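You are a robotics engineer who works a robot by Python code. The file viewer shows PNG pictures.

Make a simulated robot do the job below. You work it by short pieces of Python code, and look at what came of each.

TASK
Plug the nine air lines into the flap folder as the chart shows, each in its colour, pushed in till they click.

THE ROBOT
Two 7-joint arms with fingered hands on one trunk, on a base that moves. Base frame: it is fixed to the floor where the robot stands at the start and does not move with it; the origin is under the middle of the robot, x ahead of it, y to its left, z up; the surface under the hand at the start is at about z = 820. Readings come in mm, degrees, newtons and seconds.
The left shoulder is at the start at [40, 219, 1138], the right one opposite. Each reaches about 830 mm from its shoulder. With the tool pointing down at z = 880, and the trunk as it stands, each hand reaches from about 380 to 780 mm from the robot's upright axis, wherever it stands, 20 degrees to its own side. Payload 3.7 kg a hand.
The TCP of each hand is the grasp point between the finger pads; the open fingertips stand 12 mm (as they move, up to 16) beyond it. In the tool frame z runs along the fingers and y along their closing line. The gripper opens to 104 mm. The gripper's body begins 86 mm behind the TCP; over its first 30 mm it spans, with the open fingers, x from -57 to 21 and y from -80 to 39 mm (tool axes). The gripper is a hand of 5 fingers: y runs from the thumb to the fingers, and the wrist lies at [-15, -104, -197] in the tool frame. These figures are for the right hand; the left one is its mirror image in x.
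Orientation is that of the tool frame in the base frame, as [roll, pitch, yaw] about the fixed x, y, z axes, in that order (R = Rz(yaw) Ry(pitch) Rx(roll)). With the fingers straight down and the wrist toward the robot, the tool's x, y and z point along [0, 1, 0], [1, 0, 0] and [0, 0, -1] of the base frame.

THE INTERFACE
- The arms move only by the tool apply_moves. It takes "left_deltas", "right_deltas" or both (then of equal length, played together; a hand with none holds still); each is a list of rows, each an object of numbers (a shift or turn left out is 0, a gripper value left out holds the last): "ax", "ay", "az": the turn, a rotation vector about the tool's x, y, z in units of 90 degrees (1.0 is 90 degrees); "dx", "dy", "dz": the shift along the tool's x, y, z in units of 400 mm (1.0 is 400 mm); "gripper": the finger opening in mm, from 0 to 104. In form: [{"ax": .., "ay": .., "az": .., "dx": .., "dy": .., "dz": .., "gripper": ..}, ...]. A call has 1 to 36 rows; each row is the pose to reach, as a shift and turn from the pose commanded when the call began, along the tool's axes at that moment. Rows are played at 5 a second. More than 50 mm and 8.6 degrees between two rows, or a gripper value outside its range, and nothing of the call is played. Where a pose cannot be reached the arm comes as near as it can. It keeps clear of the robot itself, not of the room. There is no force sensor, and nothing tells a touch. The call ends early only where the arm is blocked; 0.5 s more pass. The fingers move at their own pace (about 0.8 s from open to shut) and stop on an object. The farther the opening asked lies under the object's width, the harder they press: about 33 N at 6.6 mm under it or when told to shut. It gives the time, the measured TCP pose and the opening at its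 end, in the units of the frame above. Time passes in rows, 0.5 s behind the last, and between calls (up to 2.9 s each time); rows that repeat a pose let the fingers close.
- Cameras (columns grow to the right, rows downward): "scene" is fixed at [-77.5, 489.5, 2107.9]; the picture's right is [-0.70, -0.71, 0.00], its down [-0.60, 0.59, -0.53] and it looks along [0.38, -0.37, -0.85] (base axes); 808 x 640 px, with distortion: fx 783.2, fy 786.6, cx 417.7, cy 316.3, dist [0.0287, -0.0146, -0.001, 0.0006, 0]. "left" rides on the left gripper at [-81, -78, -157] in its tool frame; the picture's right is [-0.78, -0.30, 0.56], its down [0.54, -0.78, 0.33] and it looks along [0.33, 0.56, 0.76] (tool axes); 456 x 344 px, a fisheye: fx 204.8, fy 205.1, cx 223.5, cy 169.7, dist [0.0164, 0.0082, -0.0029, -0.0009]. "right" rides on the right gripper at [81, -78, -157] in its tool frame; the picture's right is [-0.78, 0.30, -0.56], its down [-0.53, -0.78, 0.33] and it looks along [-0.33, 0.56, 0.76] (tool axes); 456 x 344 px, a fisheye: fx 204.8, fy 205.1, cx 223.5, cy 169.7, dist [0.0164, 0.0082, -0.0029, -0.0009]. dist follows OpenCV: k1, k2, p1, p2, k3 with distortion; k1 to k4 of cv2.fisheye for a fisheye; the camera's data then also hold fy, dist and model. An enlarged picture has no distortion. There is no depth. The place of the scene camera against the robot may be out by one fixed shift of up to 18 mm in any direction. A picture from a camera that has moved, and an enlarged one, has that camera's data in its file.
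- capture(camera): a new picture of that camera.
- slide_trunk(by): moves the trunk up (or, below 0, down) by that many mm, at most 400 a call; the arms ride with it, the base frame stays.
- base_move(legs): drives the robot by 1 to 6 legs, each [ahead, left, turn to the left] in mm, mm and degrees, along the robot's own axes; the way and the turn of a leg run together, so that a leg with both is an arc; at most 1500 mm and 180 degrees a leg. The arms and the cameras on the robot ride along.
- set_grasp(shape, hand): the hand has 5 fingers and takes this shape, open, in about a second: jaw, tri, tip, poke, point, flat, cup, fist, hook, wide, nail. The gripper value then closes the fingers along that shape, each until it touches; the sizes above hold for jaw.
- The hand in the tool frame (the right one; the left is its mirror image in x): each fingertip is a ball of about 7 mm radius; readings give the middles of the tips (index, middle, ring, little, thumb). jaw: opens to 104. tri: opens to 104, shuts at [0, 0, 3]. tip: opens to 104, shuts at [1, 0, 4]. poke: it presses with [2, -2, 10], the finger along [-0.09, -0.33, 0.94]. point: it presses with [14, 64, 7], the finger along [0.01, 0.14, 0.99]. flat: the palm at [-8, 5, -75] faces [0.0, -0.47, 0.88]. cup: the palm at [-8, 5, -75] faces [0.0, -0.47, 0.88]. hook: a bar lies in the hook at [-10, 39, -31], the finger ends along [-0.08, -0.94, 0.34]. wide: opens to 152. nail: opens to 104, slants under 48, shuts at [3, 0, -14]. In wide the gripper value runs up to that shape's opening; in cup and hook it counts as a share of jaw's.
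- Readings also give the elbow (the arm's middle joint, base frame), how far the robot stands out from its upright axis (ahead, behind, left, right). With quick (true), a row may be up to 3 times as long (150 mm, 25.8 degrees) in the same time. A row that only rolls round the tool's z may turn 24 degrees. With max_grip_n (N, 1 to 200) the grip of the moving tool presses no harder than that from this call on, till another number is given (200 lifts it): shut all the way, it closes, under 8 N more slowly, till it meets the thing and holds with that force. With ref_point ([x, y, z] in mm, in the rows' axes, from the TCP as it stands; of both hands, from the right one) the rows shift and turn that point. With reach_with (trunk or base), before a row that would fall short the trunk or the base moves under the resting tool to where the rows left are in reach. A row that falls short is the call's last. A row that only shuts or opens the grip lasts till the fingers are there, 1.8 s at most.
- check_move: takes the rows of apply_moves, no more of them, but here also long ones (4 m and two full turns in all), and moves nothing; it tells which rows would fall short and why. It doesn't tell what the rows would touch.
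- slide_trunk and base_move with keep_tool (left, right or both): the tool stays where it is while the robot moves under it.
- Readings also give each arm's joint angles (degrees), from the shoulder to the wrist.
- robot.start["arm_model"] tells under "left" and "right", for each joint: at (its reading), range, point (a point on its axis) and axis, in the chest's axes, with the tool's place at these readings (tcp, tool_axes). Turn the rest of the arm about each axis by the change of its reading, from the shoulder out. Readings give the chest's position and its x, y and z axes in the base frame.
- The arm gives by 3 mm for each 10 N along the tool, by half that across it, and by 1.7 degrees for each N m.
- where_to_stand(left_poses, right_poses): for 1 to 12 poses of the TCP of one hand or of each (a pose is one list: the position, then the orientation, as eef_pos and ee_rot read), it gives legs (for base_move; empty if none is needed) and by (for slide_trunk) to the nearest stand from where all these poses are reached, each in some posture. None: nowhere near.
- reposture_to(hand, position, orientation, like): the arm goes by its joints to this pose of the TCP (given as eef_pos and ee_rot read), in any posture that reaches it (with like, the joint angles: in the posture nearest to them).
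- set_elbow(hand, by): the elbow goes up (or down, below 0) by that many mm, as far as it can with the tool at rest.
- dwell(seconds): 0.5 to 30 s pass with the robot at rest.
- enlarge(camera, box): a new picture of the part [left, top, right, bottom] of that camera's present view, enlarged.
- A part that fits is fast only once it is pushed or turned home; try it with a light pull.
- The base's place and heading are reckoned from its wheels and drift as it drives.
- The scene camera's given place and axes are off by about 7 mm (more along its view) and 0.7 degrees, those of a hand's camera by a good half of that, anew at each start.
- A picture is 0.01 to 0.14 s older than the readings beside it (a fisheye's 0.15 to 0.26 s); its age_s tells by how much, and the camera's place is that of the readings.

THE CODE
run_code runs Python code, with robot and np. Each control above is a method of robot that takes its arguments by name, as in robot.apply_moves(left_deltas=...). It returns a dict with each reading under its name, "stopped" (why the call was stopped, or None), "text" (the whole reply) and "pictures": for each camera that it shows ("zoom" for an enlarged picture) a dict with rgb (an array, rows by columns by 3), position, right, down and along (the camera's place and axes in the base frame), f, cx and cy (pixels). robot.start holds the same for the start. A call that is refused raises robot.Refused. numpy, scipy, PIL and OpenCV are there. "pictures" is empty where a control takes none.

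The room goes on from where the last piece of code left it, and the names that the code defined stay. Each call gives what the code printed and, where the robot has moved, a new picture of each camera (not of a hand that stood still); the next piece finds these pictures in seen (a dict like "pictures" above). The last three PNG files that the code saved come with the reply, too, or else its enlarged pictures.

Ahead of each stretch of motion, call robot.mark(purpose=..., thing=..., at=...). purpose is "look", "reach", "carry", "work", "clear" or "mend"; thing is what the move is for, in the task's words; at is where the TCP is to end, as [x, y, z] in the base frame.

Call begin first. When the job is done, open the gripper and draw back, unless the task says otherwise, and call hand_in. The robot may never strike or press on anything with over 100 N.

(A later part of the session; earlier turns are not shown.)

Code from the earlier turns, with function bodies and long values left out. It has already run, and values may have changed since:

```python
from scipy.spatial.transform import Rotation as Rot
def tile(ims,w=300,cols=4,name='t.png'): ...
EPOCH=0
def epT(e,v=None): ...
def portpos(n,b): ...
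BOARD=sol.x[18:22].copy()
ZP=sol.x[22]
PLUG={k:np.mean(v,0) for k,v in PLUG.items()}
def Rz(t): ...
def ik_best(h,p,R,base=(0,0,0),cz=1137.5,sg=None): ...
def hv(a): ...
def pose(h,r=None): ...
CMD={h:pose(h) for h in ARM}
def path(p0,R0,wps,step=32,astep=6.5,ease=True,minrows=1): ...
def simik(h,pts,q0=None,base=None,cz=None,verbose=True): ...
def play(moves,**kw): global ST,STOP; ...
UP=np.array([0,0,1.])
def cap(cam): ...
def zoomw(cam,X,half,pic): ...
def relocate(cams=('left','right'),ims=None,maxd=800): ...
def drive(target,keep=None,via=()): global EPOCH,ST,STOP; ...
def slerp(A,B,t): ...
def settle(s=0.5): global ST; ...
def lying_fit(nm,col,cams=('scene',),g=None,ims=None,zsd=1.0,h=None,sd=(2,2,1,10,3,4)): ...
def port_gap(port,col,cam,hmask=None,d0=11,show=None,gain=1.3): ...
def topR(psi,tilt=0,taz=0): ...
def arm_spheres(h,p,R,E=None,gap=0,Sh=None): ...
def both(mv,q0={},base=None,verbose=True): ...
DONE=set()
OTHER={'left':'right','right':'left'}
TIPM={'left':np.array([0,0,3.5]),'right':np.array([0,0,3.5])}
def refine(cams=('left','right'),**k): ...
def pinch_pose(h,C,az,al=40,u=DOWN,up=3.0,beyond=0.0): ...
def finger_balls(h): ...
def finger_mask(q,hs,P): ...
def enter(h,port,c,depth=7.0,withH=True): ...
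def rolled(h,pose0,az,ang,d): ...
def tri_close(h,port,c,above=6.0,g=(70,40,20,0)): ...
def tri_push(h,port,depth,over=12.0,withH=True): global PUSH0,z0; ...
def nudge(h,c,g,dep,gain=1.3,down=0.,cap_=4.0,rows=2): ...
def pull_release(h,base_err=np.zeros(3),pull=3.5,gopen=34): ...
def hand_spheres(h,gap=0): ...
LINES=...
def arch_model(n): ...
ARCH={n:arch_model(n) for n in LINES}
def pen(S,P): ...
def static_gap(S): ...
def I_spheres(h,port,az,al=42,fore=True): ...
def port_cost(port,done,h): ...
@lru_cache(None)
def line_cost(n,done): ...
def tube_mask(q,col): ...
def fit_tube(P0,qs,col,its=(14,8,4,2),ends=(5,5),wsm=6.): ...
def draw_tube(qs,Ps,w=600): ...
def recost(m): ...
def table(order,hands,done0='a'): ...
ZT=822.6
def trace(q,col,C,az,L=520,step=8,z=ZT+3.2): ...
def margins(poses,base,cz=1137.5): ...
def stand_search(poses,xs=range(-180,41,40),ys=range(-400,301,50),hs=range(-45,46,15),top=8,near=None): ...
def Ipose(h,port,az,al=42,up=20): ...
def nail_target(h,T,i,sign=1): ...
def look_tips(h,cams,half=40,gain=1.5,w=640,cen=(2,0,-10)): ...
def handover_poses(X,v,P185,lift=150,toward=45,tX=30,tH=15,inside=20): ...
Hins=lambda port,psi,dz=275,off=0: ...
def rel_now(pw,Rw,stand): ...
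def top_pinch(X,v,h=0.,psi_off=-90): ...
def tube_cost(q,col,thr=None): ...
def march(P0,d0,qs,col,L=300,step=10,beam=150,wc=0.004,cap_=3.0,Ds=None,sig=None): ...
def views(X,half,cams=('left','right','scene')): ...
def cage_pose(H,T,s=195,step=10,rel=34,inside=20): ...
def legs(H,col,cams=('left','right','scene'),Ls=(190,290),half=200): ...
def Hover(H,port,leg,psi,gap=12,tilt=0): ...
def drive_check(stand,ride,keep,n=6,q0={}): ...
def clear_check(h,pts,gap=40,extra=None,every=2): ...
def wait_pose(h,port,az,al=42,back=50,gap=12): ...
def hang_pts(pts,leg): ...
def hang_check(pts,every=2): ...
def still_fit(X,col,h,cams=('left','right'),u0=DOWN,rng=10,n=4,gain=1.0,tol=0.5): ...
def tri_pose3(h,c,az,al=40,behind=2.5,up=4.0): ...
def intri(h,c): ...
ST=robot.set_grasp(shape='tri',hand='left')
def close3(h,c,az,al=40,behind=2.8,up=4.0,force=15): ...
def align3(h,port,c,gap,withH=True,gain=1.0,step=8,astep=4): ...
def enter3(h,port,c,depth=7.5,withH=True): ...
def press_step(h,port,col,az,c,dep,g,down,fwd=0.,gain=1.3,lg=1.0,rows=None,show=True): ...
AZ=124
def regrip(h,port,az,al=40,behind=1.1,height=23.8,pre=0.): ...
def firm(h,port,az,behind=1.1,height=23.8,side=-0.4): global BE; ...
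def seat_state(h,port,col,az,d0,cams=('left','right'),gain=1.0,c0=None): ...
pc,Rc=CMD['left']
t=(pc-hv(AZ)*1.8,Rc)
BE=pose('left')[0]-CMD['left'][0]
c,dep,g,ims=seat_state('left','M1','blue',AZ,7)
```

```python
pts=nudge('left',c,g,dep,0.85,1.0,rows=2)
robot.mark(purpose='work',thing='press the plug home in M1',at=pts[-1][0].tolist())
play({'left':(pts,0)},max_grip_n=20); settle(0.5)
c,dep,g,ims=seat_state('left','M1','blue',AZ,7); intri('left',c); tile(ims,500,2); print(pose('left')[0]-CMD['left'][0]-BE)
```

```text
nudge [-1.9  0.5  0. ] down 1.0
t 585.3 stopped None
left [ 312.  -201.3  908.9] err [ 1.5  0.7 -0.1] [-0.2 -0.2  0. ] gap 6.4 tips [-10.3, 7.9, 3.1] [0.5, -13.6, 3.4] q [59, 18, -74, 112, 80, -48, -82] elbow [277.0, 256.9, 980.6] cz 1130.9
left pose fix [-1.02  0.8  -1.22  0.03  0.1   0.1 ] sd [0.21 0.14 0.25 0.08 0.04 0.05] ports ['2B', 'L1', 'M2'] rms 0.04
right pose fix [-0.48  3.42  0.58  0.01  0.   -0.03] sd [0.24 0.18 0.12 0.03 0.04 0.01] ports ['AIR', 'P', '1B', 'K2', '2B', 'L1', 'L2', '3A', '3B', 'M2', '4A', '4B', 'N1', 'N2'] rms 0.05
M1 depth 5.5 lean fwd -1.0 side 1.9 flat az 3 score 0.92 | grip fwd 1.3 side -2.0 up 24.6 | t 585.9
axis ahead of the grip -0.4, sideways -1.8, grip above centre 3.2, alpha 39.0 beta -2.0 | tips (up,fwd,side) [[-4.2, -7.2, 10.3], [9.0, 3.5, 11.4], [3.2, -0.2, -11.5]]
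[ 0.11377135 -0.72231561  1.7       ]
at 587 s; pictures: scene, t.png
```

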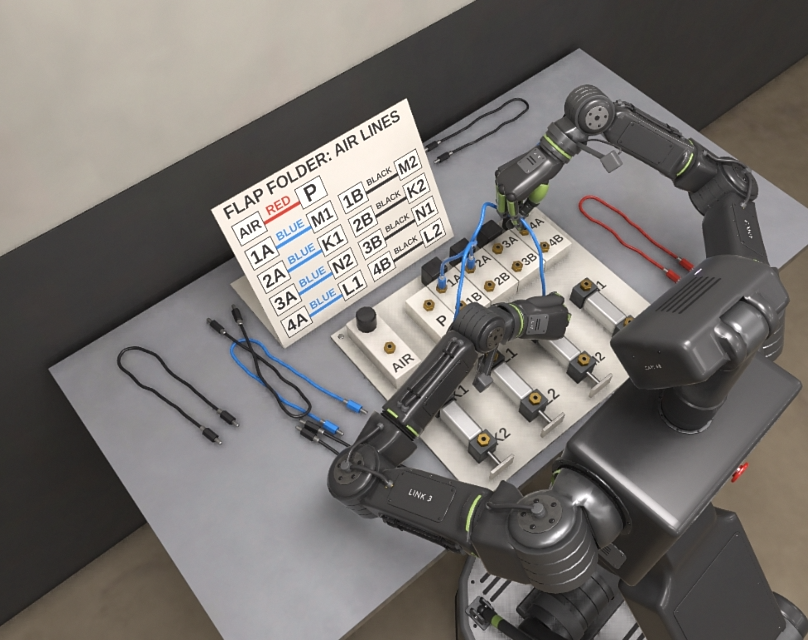

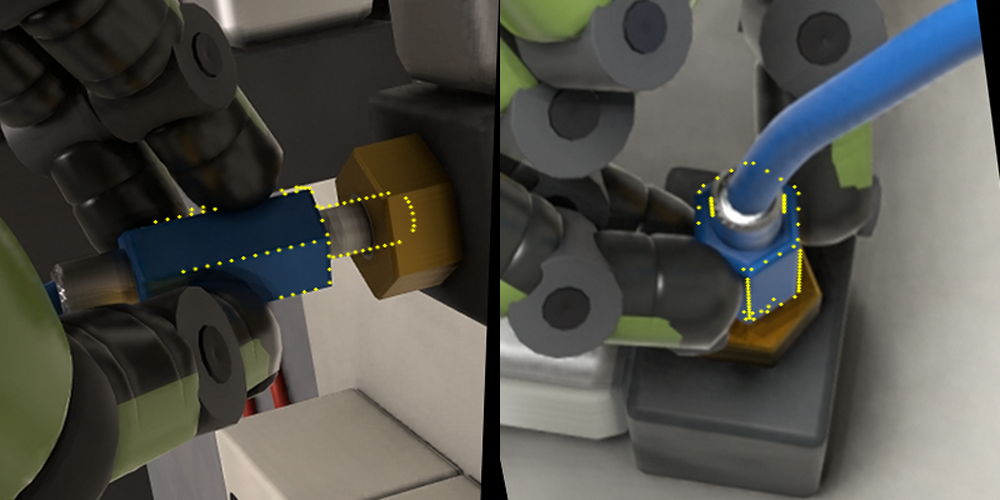

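```python
def press_step(h,port,col,az,c,dep,g,down,fwd=0.,gain=0.7,lg=1.0,rows=None,show=True,force=None):
    rows=rows or max(2,int(np.ceil(abs(down)/3))+1); pts=nudge(h,c,g,dep,gain,down,rows=rows); Re,_=epT(EPOCH)
    pts=[(p+Re.T@(-hv(az))*fwd*(i+1)/len(pts),R) for i,(p,R) in enumerate(pts)]
    robot.mark(purpose='work',thing='press the plug home in '+port,at=pts[-1][0].tolist())
    play({h:(pts,0)},**({'max_grip_n':force} if force else {})); c,dep,g,ims=seat_state(h,port,col,az,min(dep+max(down,0)*0.4,13.5),gain=lg)
    if show: tile(ims,500,2)
    print('lag',(pose(h)[0]-CMD[h][0]-BE).round(1)); intri(h,c); return c,dep,g
c,dep,g=press_step('left','M1','blue',AZ,c,dep,g,8.0,fwd=0.7,force=28)
```

```text
nudge [0.3 0.6 0. ] down 8.0
t 587.6 stopped None
left [ 311.  -198.9  904.2] err [-0.3  3.   3.2] [-0.4 -0.3 -0. ] gap 5.2 tips [-10.3, 6.3, 3.0] [1.1, -12.1, 2.0] q [59, 18, -74, 112, 80, -48, -83] elbow [276.9, 258.5, 973.3] cz 1130.5
left pose fix [-0.6   0.97  0.93  0.04  0.07 -0.01] sd [0.2  0.14 0.24 0.08 0.04 0.05] ports ['2B', 'L1', 'M2'] rms 0.05
right pose fix [-0.45  2.98 -0.26  0.03  0.02  0.05] sd [0.24 0.18 0.12 0.03 0.04 0.01] ports ['AIR', 'P', '1B', 'K2', '2B', 'L1', 'L2', '3A', '3B', 'M2', '4A', '4B', 'N1', 'N2'] rms 0.04
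M1 depth 9.0 lean fwd -1.9 side 0.7 flat az 13 score 1.03 | grip fwd -0.6 side -1.4 up 20.0 | t 587.6
lag [-1.4  1.5  5. ]
axis ahead of the grip 1.4, sideways -0.9, grip above centre 1.9, alpha 37.8 beta -0.9 | tips (up,fwd,side) [[-5.8, -8.9, 7.6], [9.8, 4.7, 10.7], [3.6, -2.7, -10.9]]
at 588 s; pictures: scene, left, t.png
```

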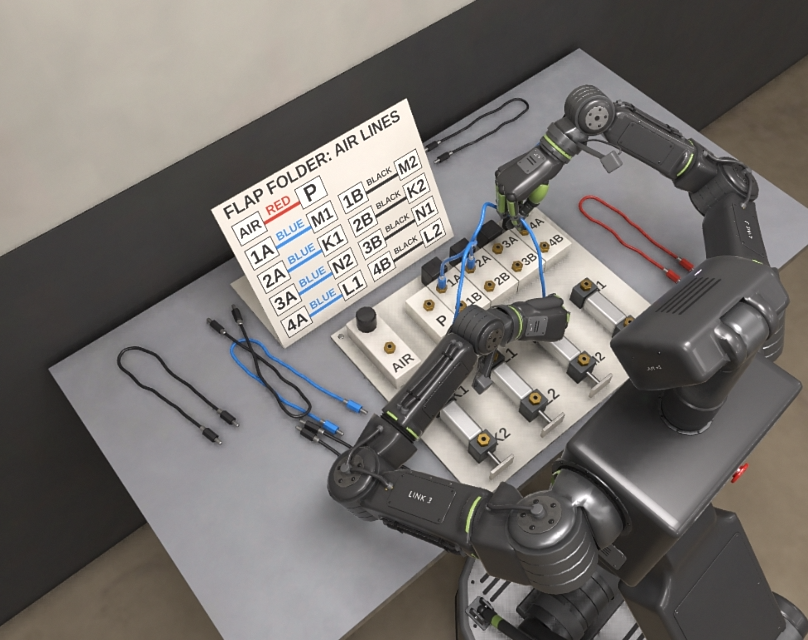

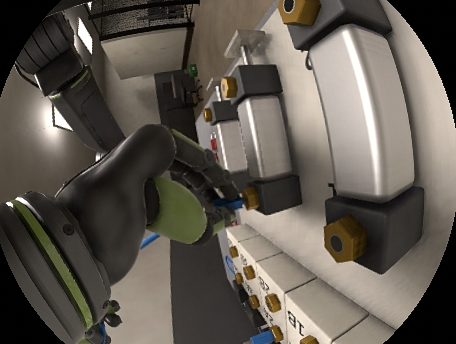

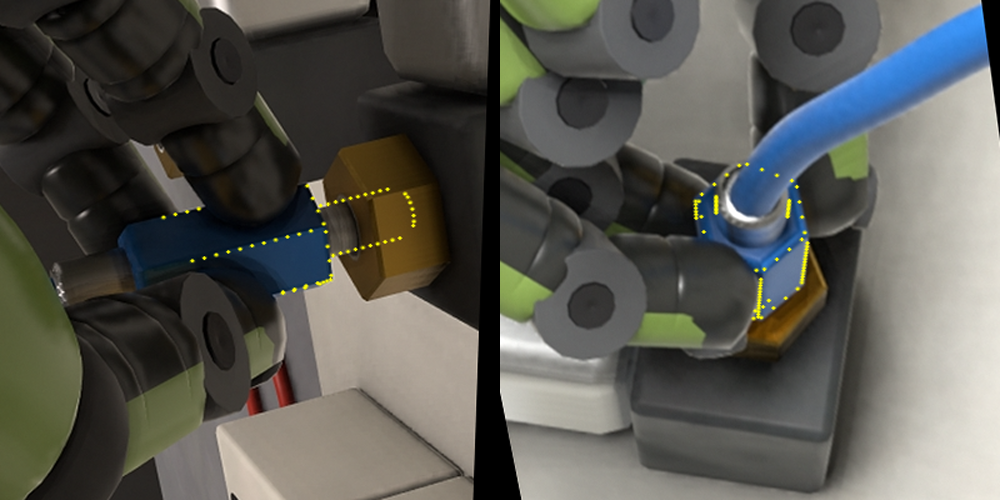

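```python
c,dep,g=press_step('left','M1','blue',AZ,c,dep,g,7.5,fwd=0.9,force=30)
```

```text
nudge [-0.2  0.6  0. ] down 7.5
t 588.9 stopped None
left [ 311.7 -197.9  899.1] err [0.1 4.2 5.6] [-0.5 -0.2 -0.1] gap 4.9 tips [-7.8, 5.9, 2.8] [2.8, -11.4, 1.3] q [58, 18, -74, 111, 81, -47, -84] elbow [275.3, 263.5, 973.6] cz 1130.6
left pose fix [-0.82 -1.68  1.54 -0.32 -0.1   0.03] sd [0.18 0.11 0.17 0.07 0.04 0.05] ports ['2B', 'L1', 'L2', 'M2'] rms 0.05
right pose fix [-1.45  1.92 -0.31 -0.08 -0.04 -0.02] sd [0.25 0.18 0.12 0.03 0.04 0.01] ports ['AIR', 'P', '1B', 'K2', '2B', 'L1', 'L2', '3A', '3B', 'M2', '4A', '4B', 'N1', 'N2'] rms 0.05
M1 depth 13.0 lean fwd -1.5 side 0.9 flat az 12 score 0.97 | grip fwd -0.3 side -2.0 up 15.9 | t 588.9
lag [-1.1  2.7  7.4]
axis ahead of the grip 0.8, sideways -1.3, grip above centre 1.9, alpha 38.0 beta -1.2 | tips (up,fwd,side) [[-3.6, -7.1, 7.6], [8.8, 4.4, 10.0], [5.3, -1.7, -9.9]]
at 589 s; pictures: scene, left, t.png
```

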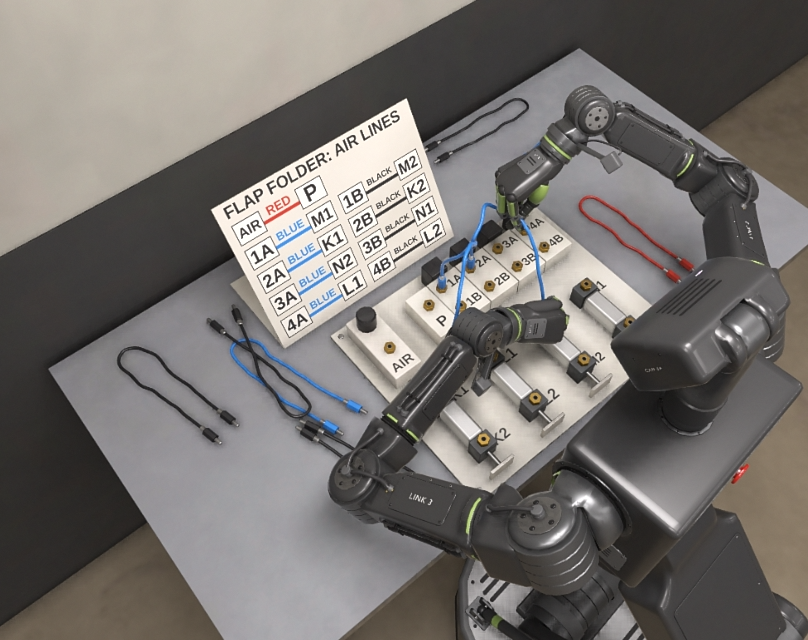

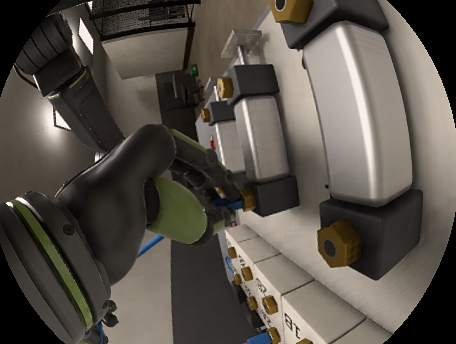

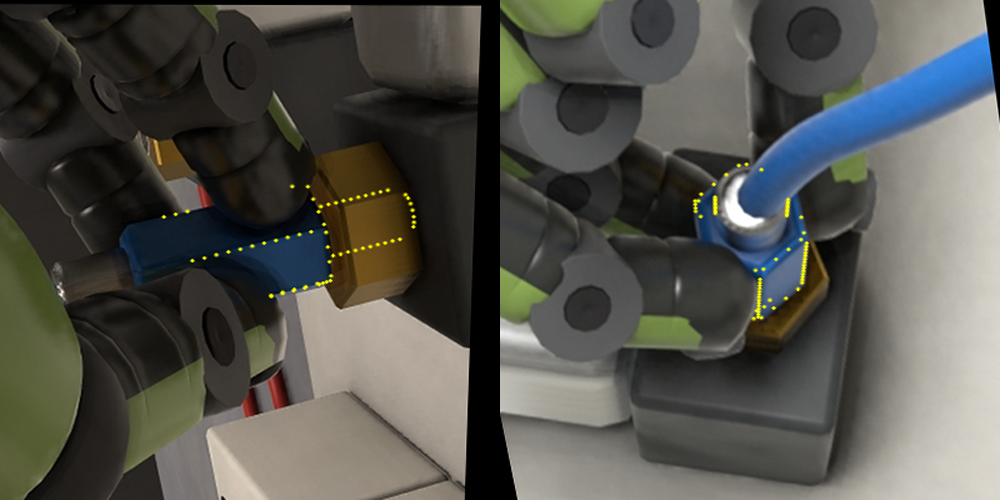

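```python
c,dep,g=press_step('left','M1','blue',AZ,c,dep,g,2.5,fwd=0.4,gain=0.4)
```

```text
nudge [-0.   0.3  0. ] down 2.5
t 589.6 stopped None
left [ 310.4 -199.1  898.5] err [-1.4  3.   7.5] [-0.7 -0.2 -0.2] gap 5.1 tips [-7.8, 5.9, 2.8] [3.2, -12.2, 1.5] q [58, 18, -74, 111, 81, -47, -84] elbow [274.4, 263.2, 972.1] cz 1130.7
left pose fix [-0.45 -0.17  0.05 -0.05 -0.    0.06] sd [0.2  0.14 0.22 0.07 0.04 0.05] ports ['2B', 'L1', 'M2'] rms 0.03
right pose fix [-1.23  2.77  0.64 -0.07 -0.    0.05] sd [0.24 0.18 0.12 0.03 0.04 0.01] ports ['AIR', 'P', '1B', 'K2', '2B', 'L1', 'L2', '3A', '3B', 'M2', '4A', '4B', 'N1', 'N2'] rms 0.05
M1 depth 13.9 lean fwd -1.2 side 0.7 flat az 17 score 0.95 | grip fwd -1.4 side -1.3 up 13.4 | t 589.6
lag [-2.6  1.5  9.3]
axis ahead of the grip 1.9, sideways -1.3, grip above centre 0.2, alpha 38.4 beta -1.1 | tips (up,fwd,side) [[-5.3, -8.2, 7.6], [5.6, 3.6, 10.8], [3.8, -2.4, -10.7]]
at 590 s; pictures: scene, t.png
```

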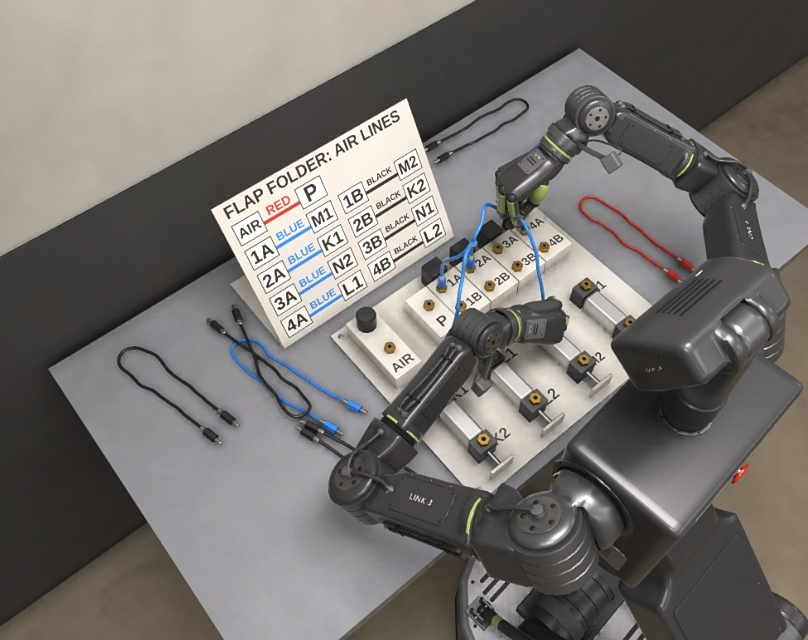

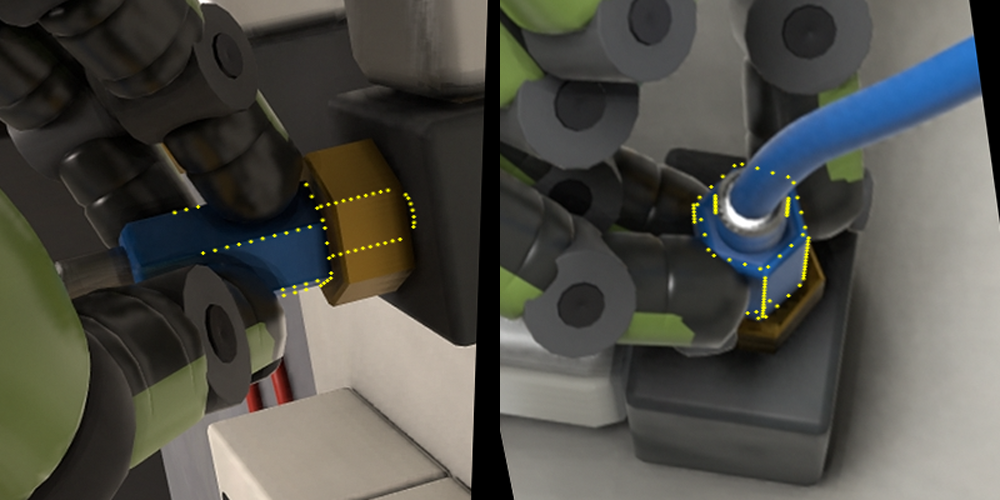

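```python
pull_release('left',BE); settle(0.5); refine(('left',)); ims=[]; gap=port_gap('M1','blue','left','left',d0=13,show=ims)
if gap<0.5: DONE.add('M1')
qs=views(np.array([420,-120,1000.]),200,('right','scene')); tile(ims+[q['rgb'] for q in qs],520,3); print(DONE)
```

```text
t 591.4 stopped None
left [ 310.9 -198.4  897.5] err [ 1.7  2.2 -4.8] [-0.1 -0.1 -0. ] gap 34.5 tips [-7.2, 24.5, 3.6] [-0.1, -25.3, 2.8] q [58, 18, -75, 112, 80, -48, -83] elbow [275.3, 259.6, 973.3] cz 1130.9
left pose fix [ 0.55  2.28 -0.19 -0.02 -0.04  0.05] sd [0.2  0.14 0.23 0.07 0.04 0.05] ports ['2B', 'L1', 'M2'] rms 0.03
M1 left barrel front over port 0.17 tilt [-1.6 -0.8] score 1.96 [np.float64(0.2), np.float64(0.1), np.float64(0.2), np.float64(0.2)]
{'2A', '1A', 'M1', 'K1'}
at 592 s; pictures: scene, left, t.png
```

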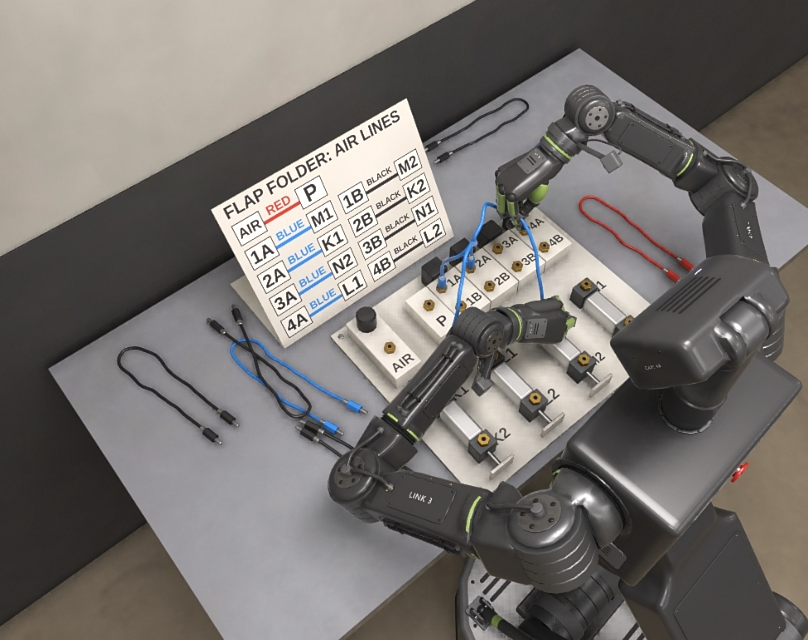

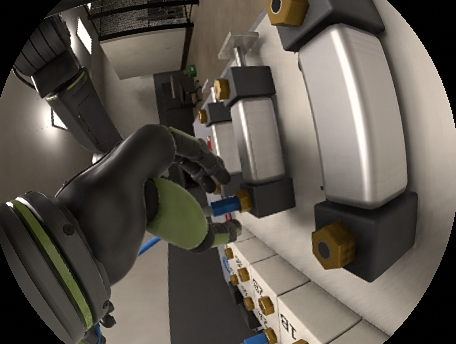

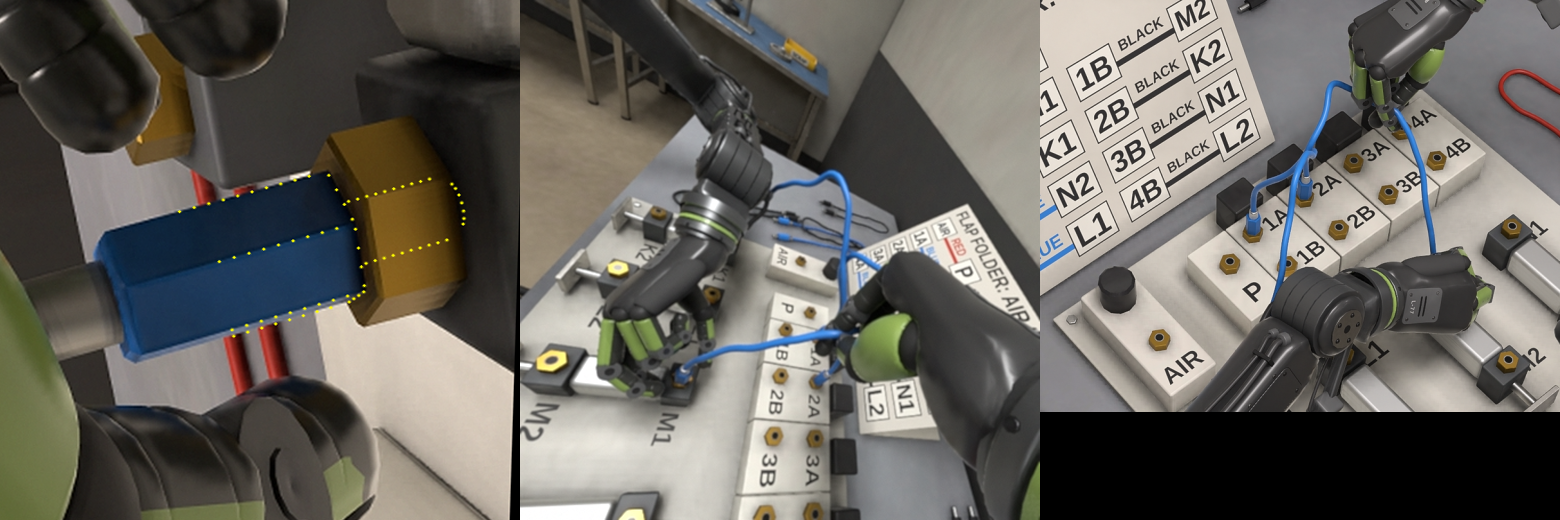

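```python
ims=[]
for nm in('kRa','kRb'): lying_fit(nm,'black',('scene',),ims=ims)
def handover_set(X,v,lift=185,toward=55,tX=30,off=-90):
    H=OTHER[X]; P=hv(v[2]); psi=v[2]+(-90 if X=='left' else 90)
    R0=topR(psi); C=np.array([v[0],v[1],ZP]); p0=C-R0@TIPM[X]
    R1=topR(psi,tX,v[2]); C1=C+UP*lift-P*toward; p1=C1-R1@TIPM[X]
    RH=topR(psi,13,v[2]+180); pH=C1-P*165-UP*142
    return [(X,p0,R0),(X,p1,R1),(H,pH,RH),(H,pH+UP*280+P*35,topR(psi,8,v[2]+180))]
for nm in('kRb',):
    S=handover_set('left',PLUG[nm]); print([round(static_gap(arm_spheres(h,p,R,None,30))) for h,p,R in S])
    o=stand_search(S,xs=range(-60,21,20),ys=range(-650,-199,50),hs=range(-45,16,10),top=6)
q=zoomw('scene',np.array([760,-520,ZT]),200,cap('scene'))[1]; tile(ims+[q['rgb']],500,3)
```

```text
kRa ('scene',) [ 792.7 -408.8   84. ] z 829.6 pitch 1.4 roll 7 score 0.90 next [-0.  0.  0.]
kRb ('scene',) [ 751.4 -403.7   83.4] z 829.5 pitch 0.5 roll -2 score 1.09 next [ 0.1 -0.1 -0.2]
[61, 73, 275, 311]
at 592 s; pictures: t.png
```

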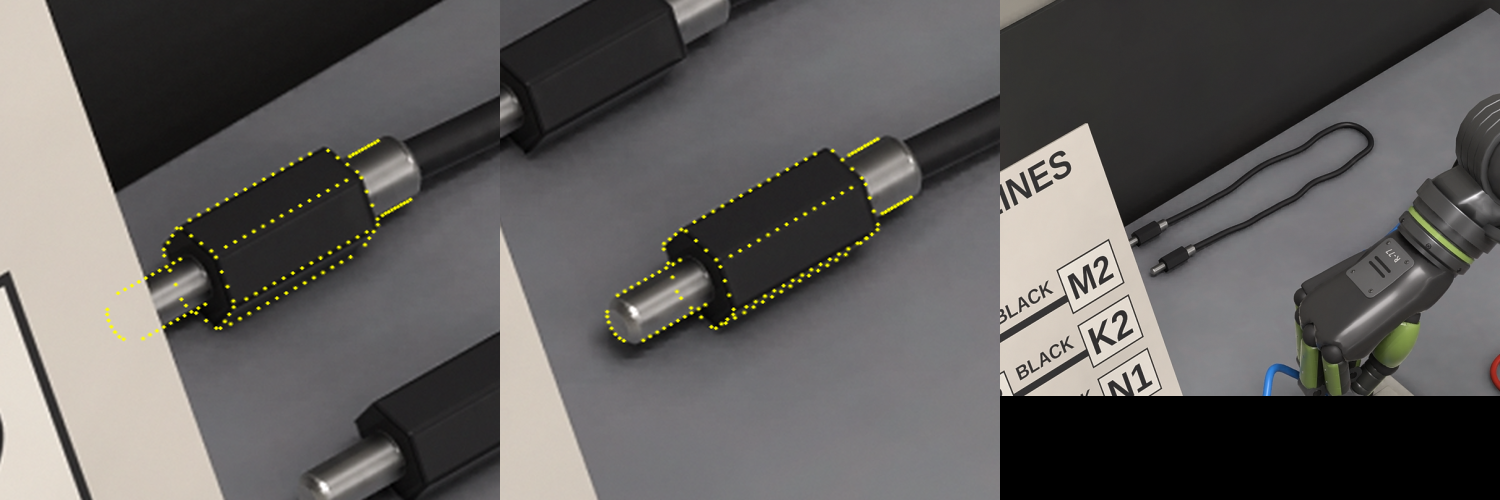

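```python
def lean(R,deg,az): return Rot.from_rotvec(np.cross(UP,hv(az))*np.radians(deg)).as_matrix()@R
def handover_set(X,v,lift=185,toward=55,tX=30,near=0,lX=0,lH=0,l0=0):
    H=OTHER[X]; P=hv(v[2]); psi=v[2]+(-90 if X=='left' else 90); N=-hv(psi)
    R0=lean(topR(psi),l0,psi+180); C=np.array([v[0],v[1],ZP]); p0=C-R0@TIPM[X]
    R1=lean(topR(psi,tX,v[2]),lX,psi+180); C1=C+UP*lift-P*toward+N*near; p1=C1-R1@TIPM[X]
    RH=lean(topR(psi,13,v[2]+180),lH,psi+180); pH=C1-P*165-UP*142-N*near*0.4+N*15
    return [(X,p0,R0),(X,p1,R1),(H,pH,RH),(H,pH+UP*280+P*35+N*(near*0.4),lean(topR(psi,8,v[2]+180),lH,psi+180))]
for near,lX,lH in((80,15,25),(120,10,20),(120,20,30)):
    S=handover_set('left',PLUG['kRb'],near=near,lX=lX,lH=lH); print(near,lX,lH,[round(static_gap(arm_spheres(h,p,R,None,30))) for h,p,R in S])
    o=stand_search(S,xs=range(-20,21,20),ys=range(-550,-199,50),hs=range(-40,11,10),top=4)
```

```text
80 15 25 [61, 87, 284, 314]
(20, -400, -20) [46, 42, 42, 40]
(20, -350, -20) [38, 47, 46, 46]
(0, -400, -20) [37, 47, 38, 37]
(20, -300, -30) [46, 42, 32, 35]
120 10 20 [61, 99, 289, 319]
(20, -350, -20) [38, 40, 49, 49]
(0, -400, -20) [37, 40, 41, 40]
(20, -400, -20) [46, 36, 44, 43]
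(20, -300, -30) [46, 36, 36, 39]
120 20 30 [61, 103, 290, 320]
(0, -400, -20) [37, 35, 43, 44]
(0, -300, -30) [37, 35, 34, 41]
(20, -350, -20) [38, 34, 51, 49]
(20, -250, -30) [34, 37, 41, 48]
at 592 s; pictures: none, as the robot has not moved
```

```python
def relb(p,R):
    b=np.array(ST['robot x, y, heading']); Rb=Rz(np.radians(b[2])); return np.r_[b[:2],0]+Rb@np.array(p,float),Rb@R
ARCH['e']=arch_model('e')
tl=relb([470,200,1195],lean(topR(5),28,185)); tr=relb([470,-260,1195],lean(topR(5),28,185))
pc,Rc=CMD['left']
pl=path(pc,Rc,[(pc-Rc[:,2]*70,Rc),(np.array([290,-30,1080.]),Rc),(np.array([360,120,1170.]),slerp(Rc,tl[1],0.45)),tl],step=38,astep=8)
pc,Rc=CMD['right']
pr=path(pc,Rc,[(pc+[-25,20,45],Rc),(pc+[-25,10,130],slerp(Rc,tr[1],0.15)),tr],step=26,astep=6); pr=[CMD['right']]*2+pr
both({'left':pl,'right':pr}); clear_check('left',pl,34); simik('left',pl); simik('right',pr)
```

```text
left 27 rows; min margin 6 end 12 jump 13 q [99, 50, -56, 127, 54, -103, 66] elbow [ 222.  414. 1177.]
right 19 rows; min margin 19 end 19 jump 6 q [80, 61, -33, 125, 62, -90, 44] elbow [ 181. -528. 1120.]
  arms gap 123 at row 0 spheres [21, 0] end 239
left (tube, chart/knob, lowest): [(-12, 211, 904), (-59, 254, 954), (-67, 261, 984), (-60, 267, 998), (-76, 274, 1018), (-110, 283, 1029), (-133, 293, 1035), (-155, 302, 1039), (-170, 305, 1042), (-185, 308, 1048), (-201, 310, 1059), (-210, 309, 1072), (-211, 307, 1085), (-210, 304, 1117)]
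left 27 rows; margins [28, 22, 18, 15, 14, 14, 14, 14, 12, 11, 11, 10, 10, 10, 9, 8, 7, 6, 6, 6, 6, 7, 9, 11, 14, 12, 12] maxjump 13 q [  99.   50.  -56.  127.   54. -103.   66.] elbow [ 222.  414. 1177.]
right 19 rows; margins [33, 33, 33, 32, 31, 31, 31, 31, 32, 33, 30, 28, 26, 24, 22, 21, 20, 19, 19] maxjump 6 q [ 80.  61. -33. 125.  62. -90.  44.] elbow [ 181. -528. 1120.]
at 592 s; pictures: none, as the robot has not moved
```

```python
tl=relb([570,180,1185],lean(topR(8),20,188)); tr=relb([560,-240,1185],lean(topR(8),20,188))
pc,Rc=CMD['left']
pl=path(pc,Rc,[(pc-Rc[:,2]*60,Rc),(np.array([310,-50,1060.]),Rc),(np.array([400,70,1160.]),slerp(Rc,tl[1],0.3)),tl],step=38,astep=8)
pc,Rc=CMD['right']
pr=path(pc,Rc,[(pc+[-20,15,45],Rc),(pc+[-10,0,125],slerp(Rc,tr[1],0.15)),tr],step=26,astep=6); pr=[CMD['right']]*2+pr
both({'left':pl,'right':pr}); clear_check('left',pl,34); simik('left',pl); simik('right',pr)
```

```text
left 27 rows; min margin 17 end 19 jump 10 q [101, 38, -66, 101, 51, -96, 60] elbow [ 264.  364. 1191.]
right 18 rows; min margin 28 end 28 jump 7 q [87, 49, -45, 102, 60, -87, 33] elbow [ 238. -484. 1136.]
  arms gap 123 at row 0 spheres [21, 0] end 202
left (tube, chart/knob, lowest): [(-12, 211, 904), (-54, 250, 953), (-54, 250, 968), (-38, 246, 979), (-59, 249, 1007), (-91, 260, 1028), (-113, 264, 1034), (-134, 265, 1036), (-158, 266, 1040), (-182, 268, 1046), (-201, 270, 1054), (-201, 264, 1064), (-195, 250, 1100), (-197, 243, 1131)]
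left 27 rows; margins [28, 22, 19, 17, 17, 18, 18, 18, 19, 20, 22, 23, 23, 22, 22, 22, 22, 22, 23, 24, 26, 28, 27, 23, 20, 19, 19] maxjump 10 q [101.  38. -66. 101.  51. -96.  60.] elbow [ 264.  364. 1191.]
right 18 rows; margins [33, 33, 33, 32, 31, 30, 30, 30, 31, 32, 32, 32, 32, 31, 30, 29, 28, 28] maxjump 7 q [ 87.  49. -45. 102.  60. -87.  33.] elbow [ 238. -484. 1136.]
at 592 s; pictures: none, as the robot has not moved
```

```python
robot.mark(purpose='clear',thing='blue line 1A-M1',at=tr[0].tolist())
play({'left':(pl,34),'right':(pr,[30,46]+[46]*(len(pr)-2))},max_grip_n=200); settle(0.5); refine()
def fit_arch(n,cams=('left','right','scene'),show=True):
    A,B,col=LINES[n]; KA,KB=portpos(A,BOARD),portpos(B,BOARD); qs=views(0.5*(KA+KB)+UP*120,210,cams); Ds=[tube_cost(q,col) for q in qs]; best=None
    for P0,P1 in((KA,KB),(KB,KA)):
        T,s=march(P0+UP*36,UP,qs,col,490,Ds=Ds,beam=250); e=np.linalg.norm(T[-1]-P1-UP*36); print(n,'cost %.0f end miss %.0f'%(s,e))
        if best is None or e<best[0]: best=(e,T if P0 is KA else T[::-1])
    T=best[1]; return np.vstack([KA+UP*np.arange(0,36,12)[:,None],T,KB+UP*np.arange(24,-1,-12)[:,None]]),best[0],qs
Te,e,qs=fit_arch('e'); Ta,e2,_=fit_arch('a'); print(Te[::4].round()); print(Ta[::4].round())
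tile(draw_tube(qs,[Te,Ta]),520,3)
```

```text
t 598.4 stopped None
left [ 542.8  147.6 1183.1] err [ 1.2  3.8 -1.9] [ 0.  -0.1 -0.1] gap 33.0 tips [-8.8, 23.8, 4.4] [-0.2, -24.9, 3.1] q [98, 38, -60, 102, 49, -98, 57] elbow [269.2, 362.8, 1172.9] cz 1128.6
right [ 535.8 -272.9 1182.7] err [-0.2  3.4 -2.3] [ 0.  -0.2  0.3] gap 46.6 tips [-0.4, 30.4, 4.0] [-0.1, -30.6, 3.3] q [93, 51, -53, 102, 64, -83, 36] elbow [226.3, -493.4, 1153.0] cz 1128.6
left pose fix [ 0.27  0.27 -0.29  0.07 -0.04 -0.04] sd [0.6  0.6  0.53 0.08 0.08 0.07] ports ['AIR', 'P'] rms 0.03
right pose fix [ 0.18 -0.23 -0.32 -0.01 -0.03 -0.04] sd [0.59 0.55 0.25 0.07 0.08 0.03] ports ['P', '2B', '3A', '3B', '4A', '4B'] rms 0.06
e cost 54 end miss 424
e cost 55 end miss 431
a cost 2 end miss 420
a cost 1 end miss 595
[[ 488. -128.  884.]
 [ 488. -128.  930.]
 [ 482. -126.  969.]
 [ 468. -135. 1005.]
 [ 448. -140. 1040.]
 [ 428. -146. 1074.]
 [ 413. -157. 1109.]
 [ 405. -176. 1143.]
 [ 399. -197. 1176.]
 [ 387. -214. 1210.]
 [ 368. -218. 1245.]
 [ 350. -214. 1281.]
 [ 333. -198. 1313.]
 [ 318. -176. 1343.]]
[[ 482. -199.  884.]
 [ 482. -198.  930.]
 [ 479. -191.  969.]
 [ 463. -186. 1005.]
 [ 445. -178. 1040.]
 [ 427. -168. 1075.]
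 [ 413. -154. 1109.]
 [ 397. -138. 1142.]
 [ 382. -121. 1175.]
 [ 366. -104. 1208.]
 [ 351.  -87. 1241.]
 [ 335.  -70. 1273.]
 [ 320.  -50. 1304.]
 [ 304.  -30. 1335.]]
at 599 s; pictures: scene, right, left, t.png
```

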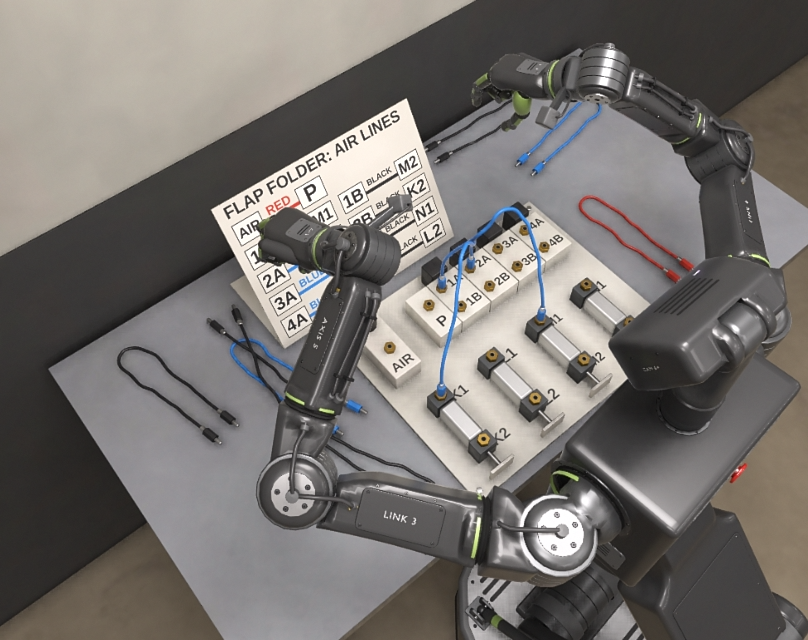

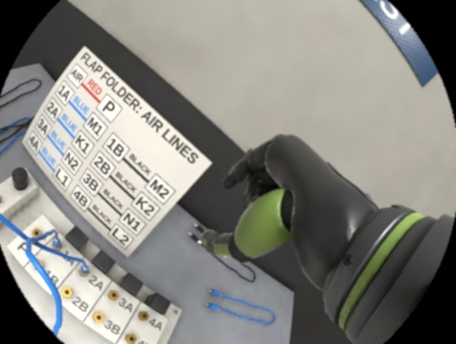

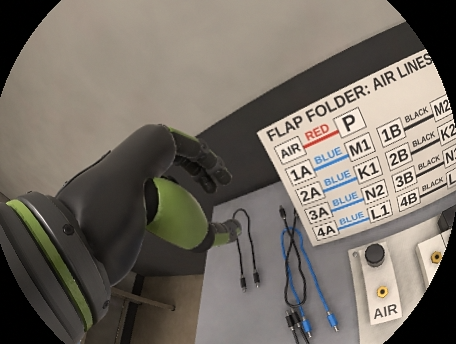

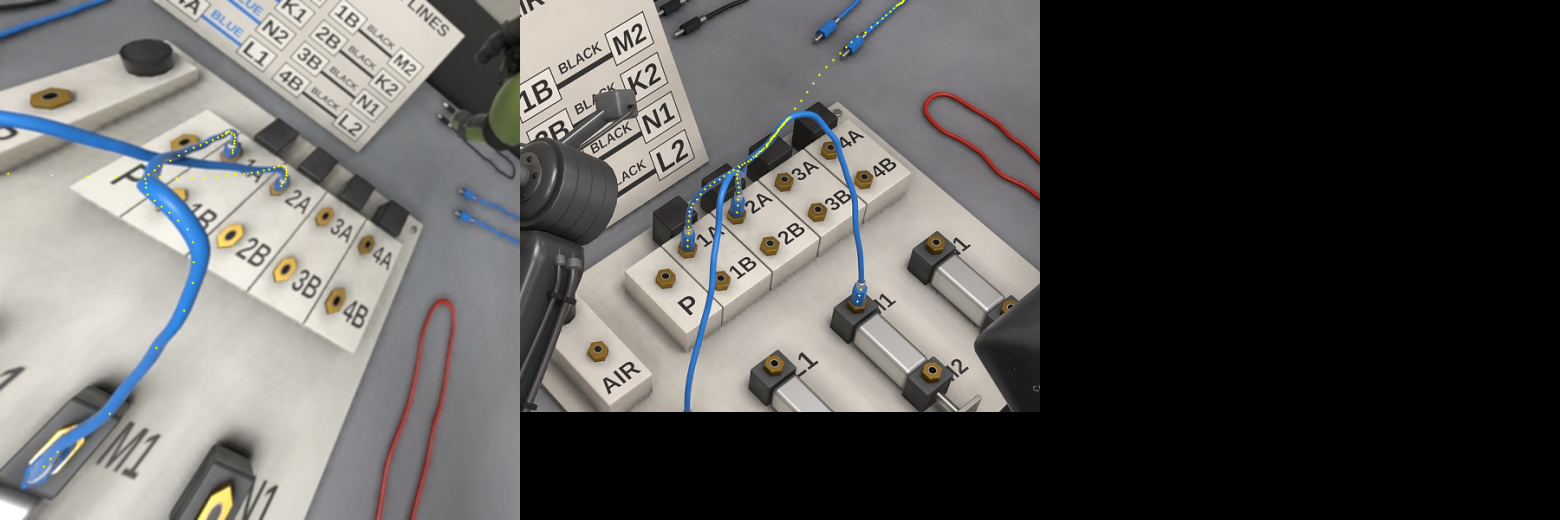

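```python
def fit_arch(n,cams=('left','right','scene'),P0=None,half=230):
    A,B,col=LINES[n]; KA,KB=portpos(A,BOARD),portpos(B,BOARD); qs=views(0.5*(KA+KB)+UP*120,half,cams)
    T=fit_tube(ARCH[n] if P0 is None else P0,qs,col); return T,qs
Te,qs=fit_arch('e'); Ta,_=fit_arch('a'); print(Te[::4].round()); print(Ta[::4].round())
tile(draw_tube(qs,[Te,Ta]),600,2)
```

```text
[[ 488. -128.  884.]
 [ 488. -128.  924.]
 [ 484. -127.  966.]
 [ 470. -133. 1001.]
 [ 451. -139. 1034.]
 [ 427. -142. 1072.]
 [ 416. -158. 1111.]
 [ 403. -189. 1128.]
 [ 386. -211. 1096.]
 [ 366. -214. 1059.]
 [ 341. -209. 1026.]
 [ 328. -203.  990.]
 [ 315. -204.  954.]
 [ 311. -205.  914.]]
[[ 482. -199.  884.]
 [ 482. -199.  924.]
 [ 475. -187.  959.]
 [ 463. -172.  994.]
 [ 452. -158. 1029.]
 [ 438. -133. 1055.]
 [ 433.  -99. 1073.]
 [ 428.  -64. 1084.]
 [ 409.  -47. 1066.]
 [ 384.  -39. 1043.]
 [ 363.  -23. 1015.]
 [ 352.    2.  984.]
 [ 339.   28.  953.]
 [ 332.   34.  915.]]
at 599 s; pictures: t.png
```

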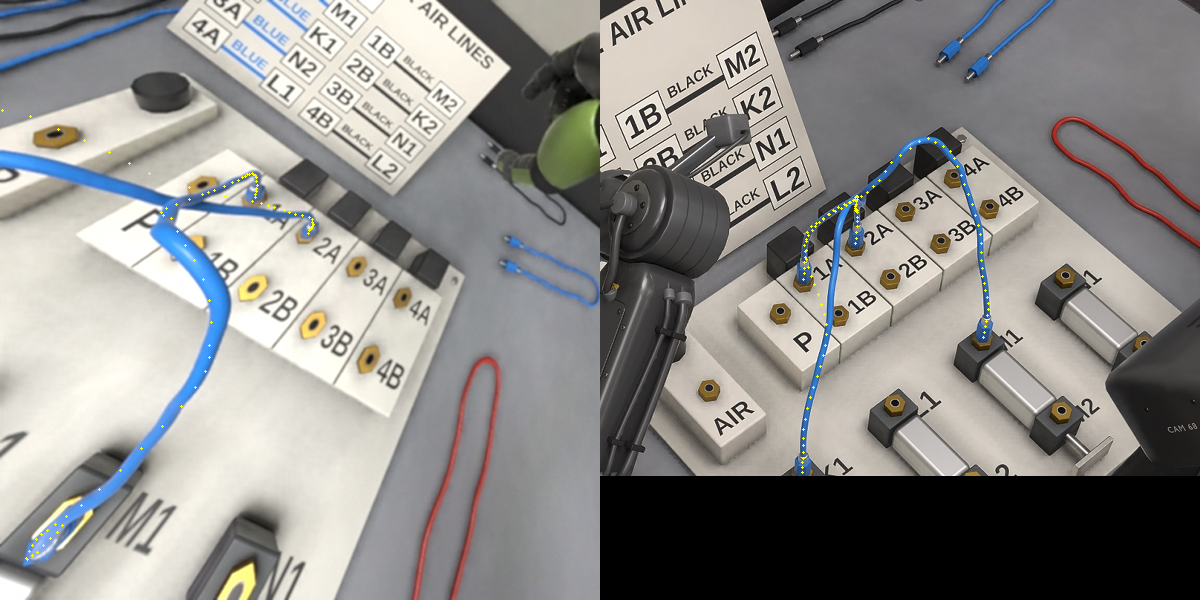

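```python
ARCH['e']=Te; recost('e'); table('fhgcbdi','lrrlrrl','ae')
AP=np.vstack([ARCH['a'],ARCH['e']])
S=handover_set('left',PLUG['kRb'],near=100,lX=15,lH=22)
for st in [(0,-390,-20),(10,-430,-20),(10,-460,-15),(5,-500,-15),(5,-500,-10)]:
    o=[]
    for h,p,R in S:
        m,Q,E=ik_best(h,p,R,st,sg=-1)
        if Q is None: o.append(None); continue
        Sh=np.r_[st[:2],1138]+Rz(np.radians(st[2]))@[40,219 if h=='left' else -219,0]
        o.append((round(m),round(pen(arm_spheres(h,p,R,E,30,Sh),AP).max())))
    print(st,o)
```

```text
f 1B left hang 3.1 80:0 90:0 100:0 110:0 120:0 130:0 140:11 150:44 160:1 170:0 180:0 190:0 200:0 210:0
f M2 left hang 0.0 80:0 90:0 100:0 110:0 120:0 130:0 140:0 150:0 160:0 170:0 180:0 190:0 200:0 210:0
h 3B right hang 0.0 150:1 160:0 170:0 180:0 190:0 200:0 210:0 220:0 230:0 240:0 250:0 260:0 270:0 280:0
h N1 right hang 0.0 150:0 160:0 170:0 180:0 190:0 200:0 210:0 220:0 230:0 240:0 250:0 260:0 270:0 280:0
g 3A right hang 0.0 150:35 160:9 170:31 180:6 190:2 200:4 210:6 220:13 230:12 240:17 250:6 260:0 270:0 280:0
g N2 right hang 0.0 150:0 160:0 170:0 180:0 190:0 200:0 210:0 220:0 230:0 240:0 250:0 260:0 270:0 280:0
c 4A left hang 0.0 80:10 90:13 100:25 110:72 120:68 130:33 140:26 150:39 160:58 170:7 180:1 190:6 200:9 210:4
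c L1 left hang 0.0 80:0 90:2 100:3 110:1 120:0 130:0 140:0 150:0 160:0 170:0 180:0 190:0 200:0 210:0
b 2B right hang 0.4 150:4 160:11 170:3 180:6 190:8 200:34 210:2 220:23 230:45 240:54 250:25 260:22 270:44 280:45
b K2 right hang 0.0 150:0 160:0 170:0 180:0 190:0 200:0 210:0 220:0 230:0 240:0 250:2 260:2 270:2 280:4
d 4B right hang 0.0 150:15 160:0 170:1 180:0 190:0 200:0 210:0 220:0 230:0 240:0 250:0 260:0 270:0 280:0
d L2 right hang 0.0 150:0 160:0 170:0 180:0 190:0 200:0 210:0 220:0 230:0 240:1 250:3 260:2 270:6 280:7
i AIR left hang 0.0 80:0 90:0 100:0 110:0 120:0 130:0 140:0 150:0 160:0 170:0 180:0 190:1 200:1 210:2
i P left hang 0.0 80:0 90:0 100:0 110:0 120:0 130:0 140:0 150:4 160:33 170:45 180:13 190:9 200:12 210:19
(0, -390, -20) [(35, 38), (43, 29), (40, -335), (40, -326)]
(10, -430, -20) [(46, 44), (38, 20), (38, -335), (36, -326)]
(10, -460, -15) [(40, 24), (41, 8), (42, -335), (39, -326)]
(5, -500, -15) [(41, 10), (42, 14), (36, -335), (32, -326)]
(5, -500, -10) [(31, -36), (46, 19), (44, -335), (39, -326)]
at 599 s; pictures: none, as the robot has not moved
```

```python
STAND=(5,-485,-12)
drive_check(STAND,{'left':CMD['left'],'right':CMD['right']},{},n=8)
```

```text
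[-27. -41.   1.] left [ 542.  144. 1185.] m 39 arch -200 st 240 right [ 536. -276. 1185.] m 41 arch -132 st 206 arms 202
[ -22. -104.   -1.] left [ 552.   62. 1185.] m 39 arch -155 st 224 right [ 533. -357. 1185.] m 41 arch -181 st 217 arms 202
[ -18. -168.   -3.] left [ 561.  -19. 1185.] m 39 arch -117 st 208 right [ 529. -438. 1185.] m 41 arch -228 st 256 arms 202
[ -13. -231.   -5.] left [ 570. -101. 1185.] m 39 arch -118 st 194 right [ 525. -519. 1185.] m 41 arch -285 st 311 arms 202
[  -9. -295.   -7.] left [ 579. -183. 1185.] m 39 arch -131 st 179 right [ 520. -599. 1185.] m 41 arch -346 st 376 arms 202
[  -4. -358.   -8.] left [ 586. -265. 1185.] m 39 arch -143 st 166 right [ 515. -679. 1185.] m 41 arch -411 st 446 arms 202
[   0. -422.  -10.] left [ 594. -347. 1185.] m 39 arch -135 st 171 right [ 509. -758. 1185.] m 41 arch -478 st 519 arms 202
[   5. -485.  -12.] left [ 600. -429. 1185.] m 39 arch -121 st 212 right [ 503. -838. 1185.] m 41 arch -547 st 593 arms 202
at 599 s; pictures: none, as the robot has not moved
```

```python
robot.mark(purpose='reach',thing='black air line for 1B-M2',at=S[0][1].tolist())
ST=robot.set_grasp(shape='tip',hand='left')
r=drive(STAND); settle(0.5); ob=relocate(); print([(o['cam'],o['port']) for o in ob])
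ims=[]; c=lying_fit('kRb','black',('left',),ims=ims,zsd=0.5); c=lying_fit('kRb','black',('right',),ims=ims,zsd=0.5);  c=lying_fit('kRb','black',('scene',),ims=ims,zsd=0.5); tile(ims,400,3)
```

```text
legs [[77.9, -434.4, -12.4]] now [  10.4 -474.1  -11. ] stopped None t 603.2 [('left', [603.0, -406.0, 1185.0]), ('right', [510.0, -816.0, 1184.0])]
few ports 0
[]
kRb ('left',) [ 751.  -398.9   86.7] z 829.6 pitch 6.1 roll -3 score 1.01 next [-0.3 -0.5  0. ]
kRb ('right',) [ 750.  -399.3   82. ] z 829.6 pitch -0.6 roll 1 score 1.08 next [-0. -0.  0.]
kRb ('scene',) [ 751.4 -403.9   83.8] z 829.6 pitch 1.0 roll -2 score 1.05 next [ 0.1 -0.1 -0.1]
at 607 s; pictures: scene, right, left, t.png
```

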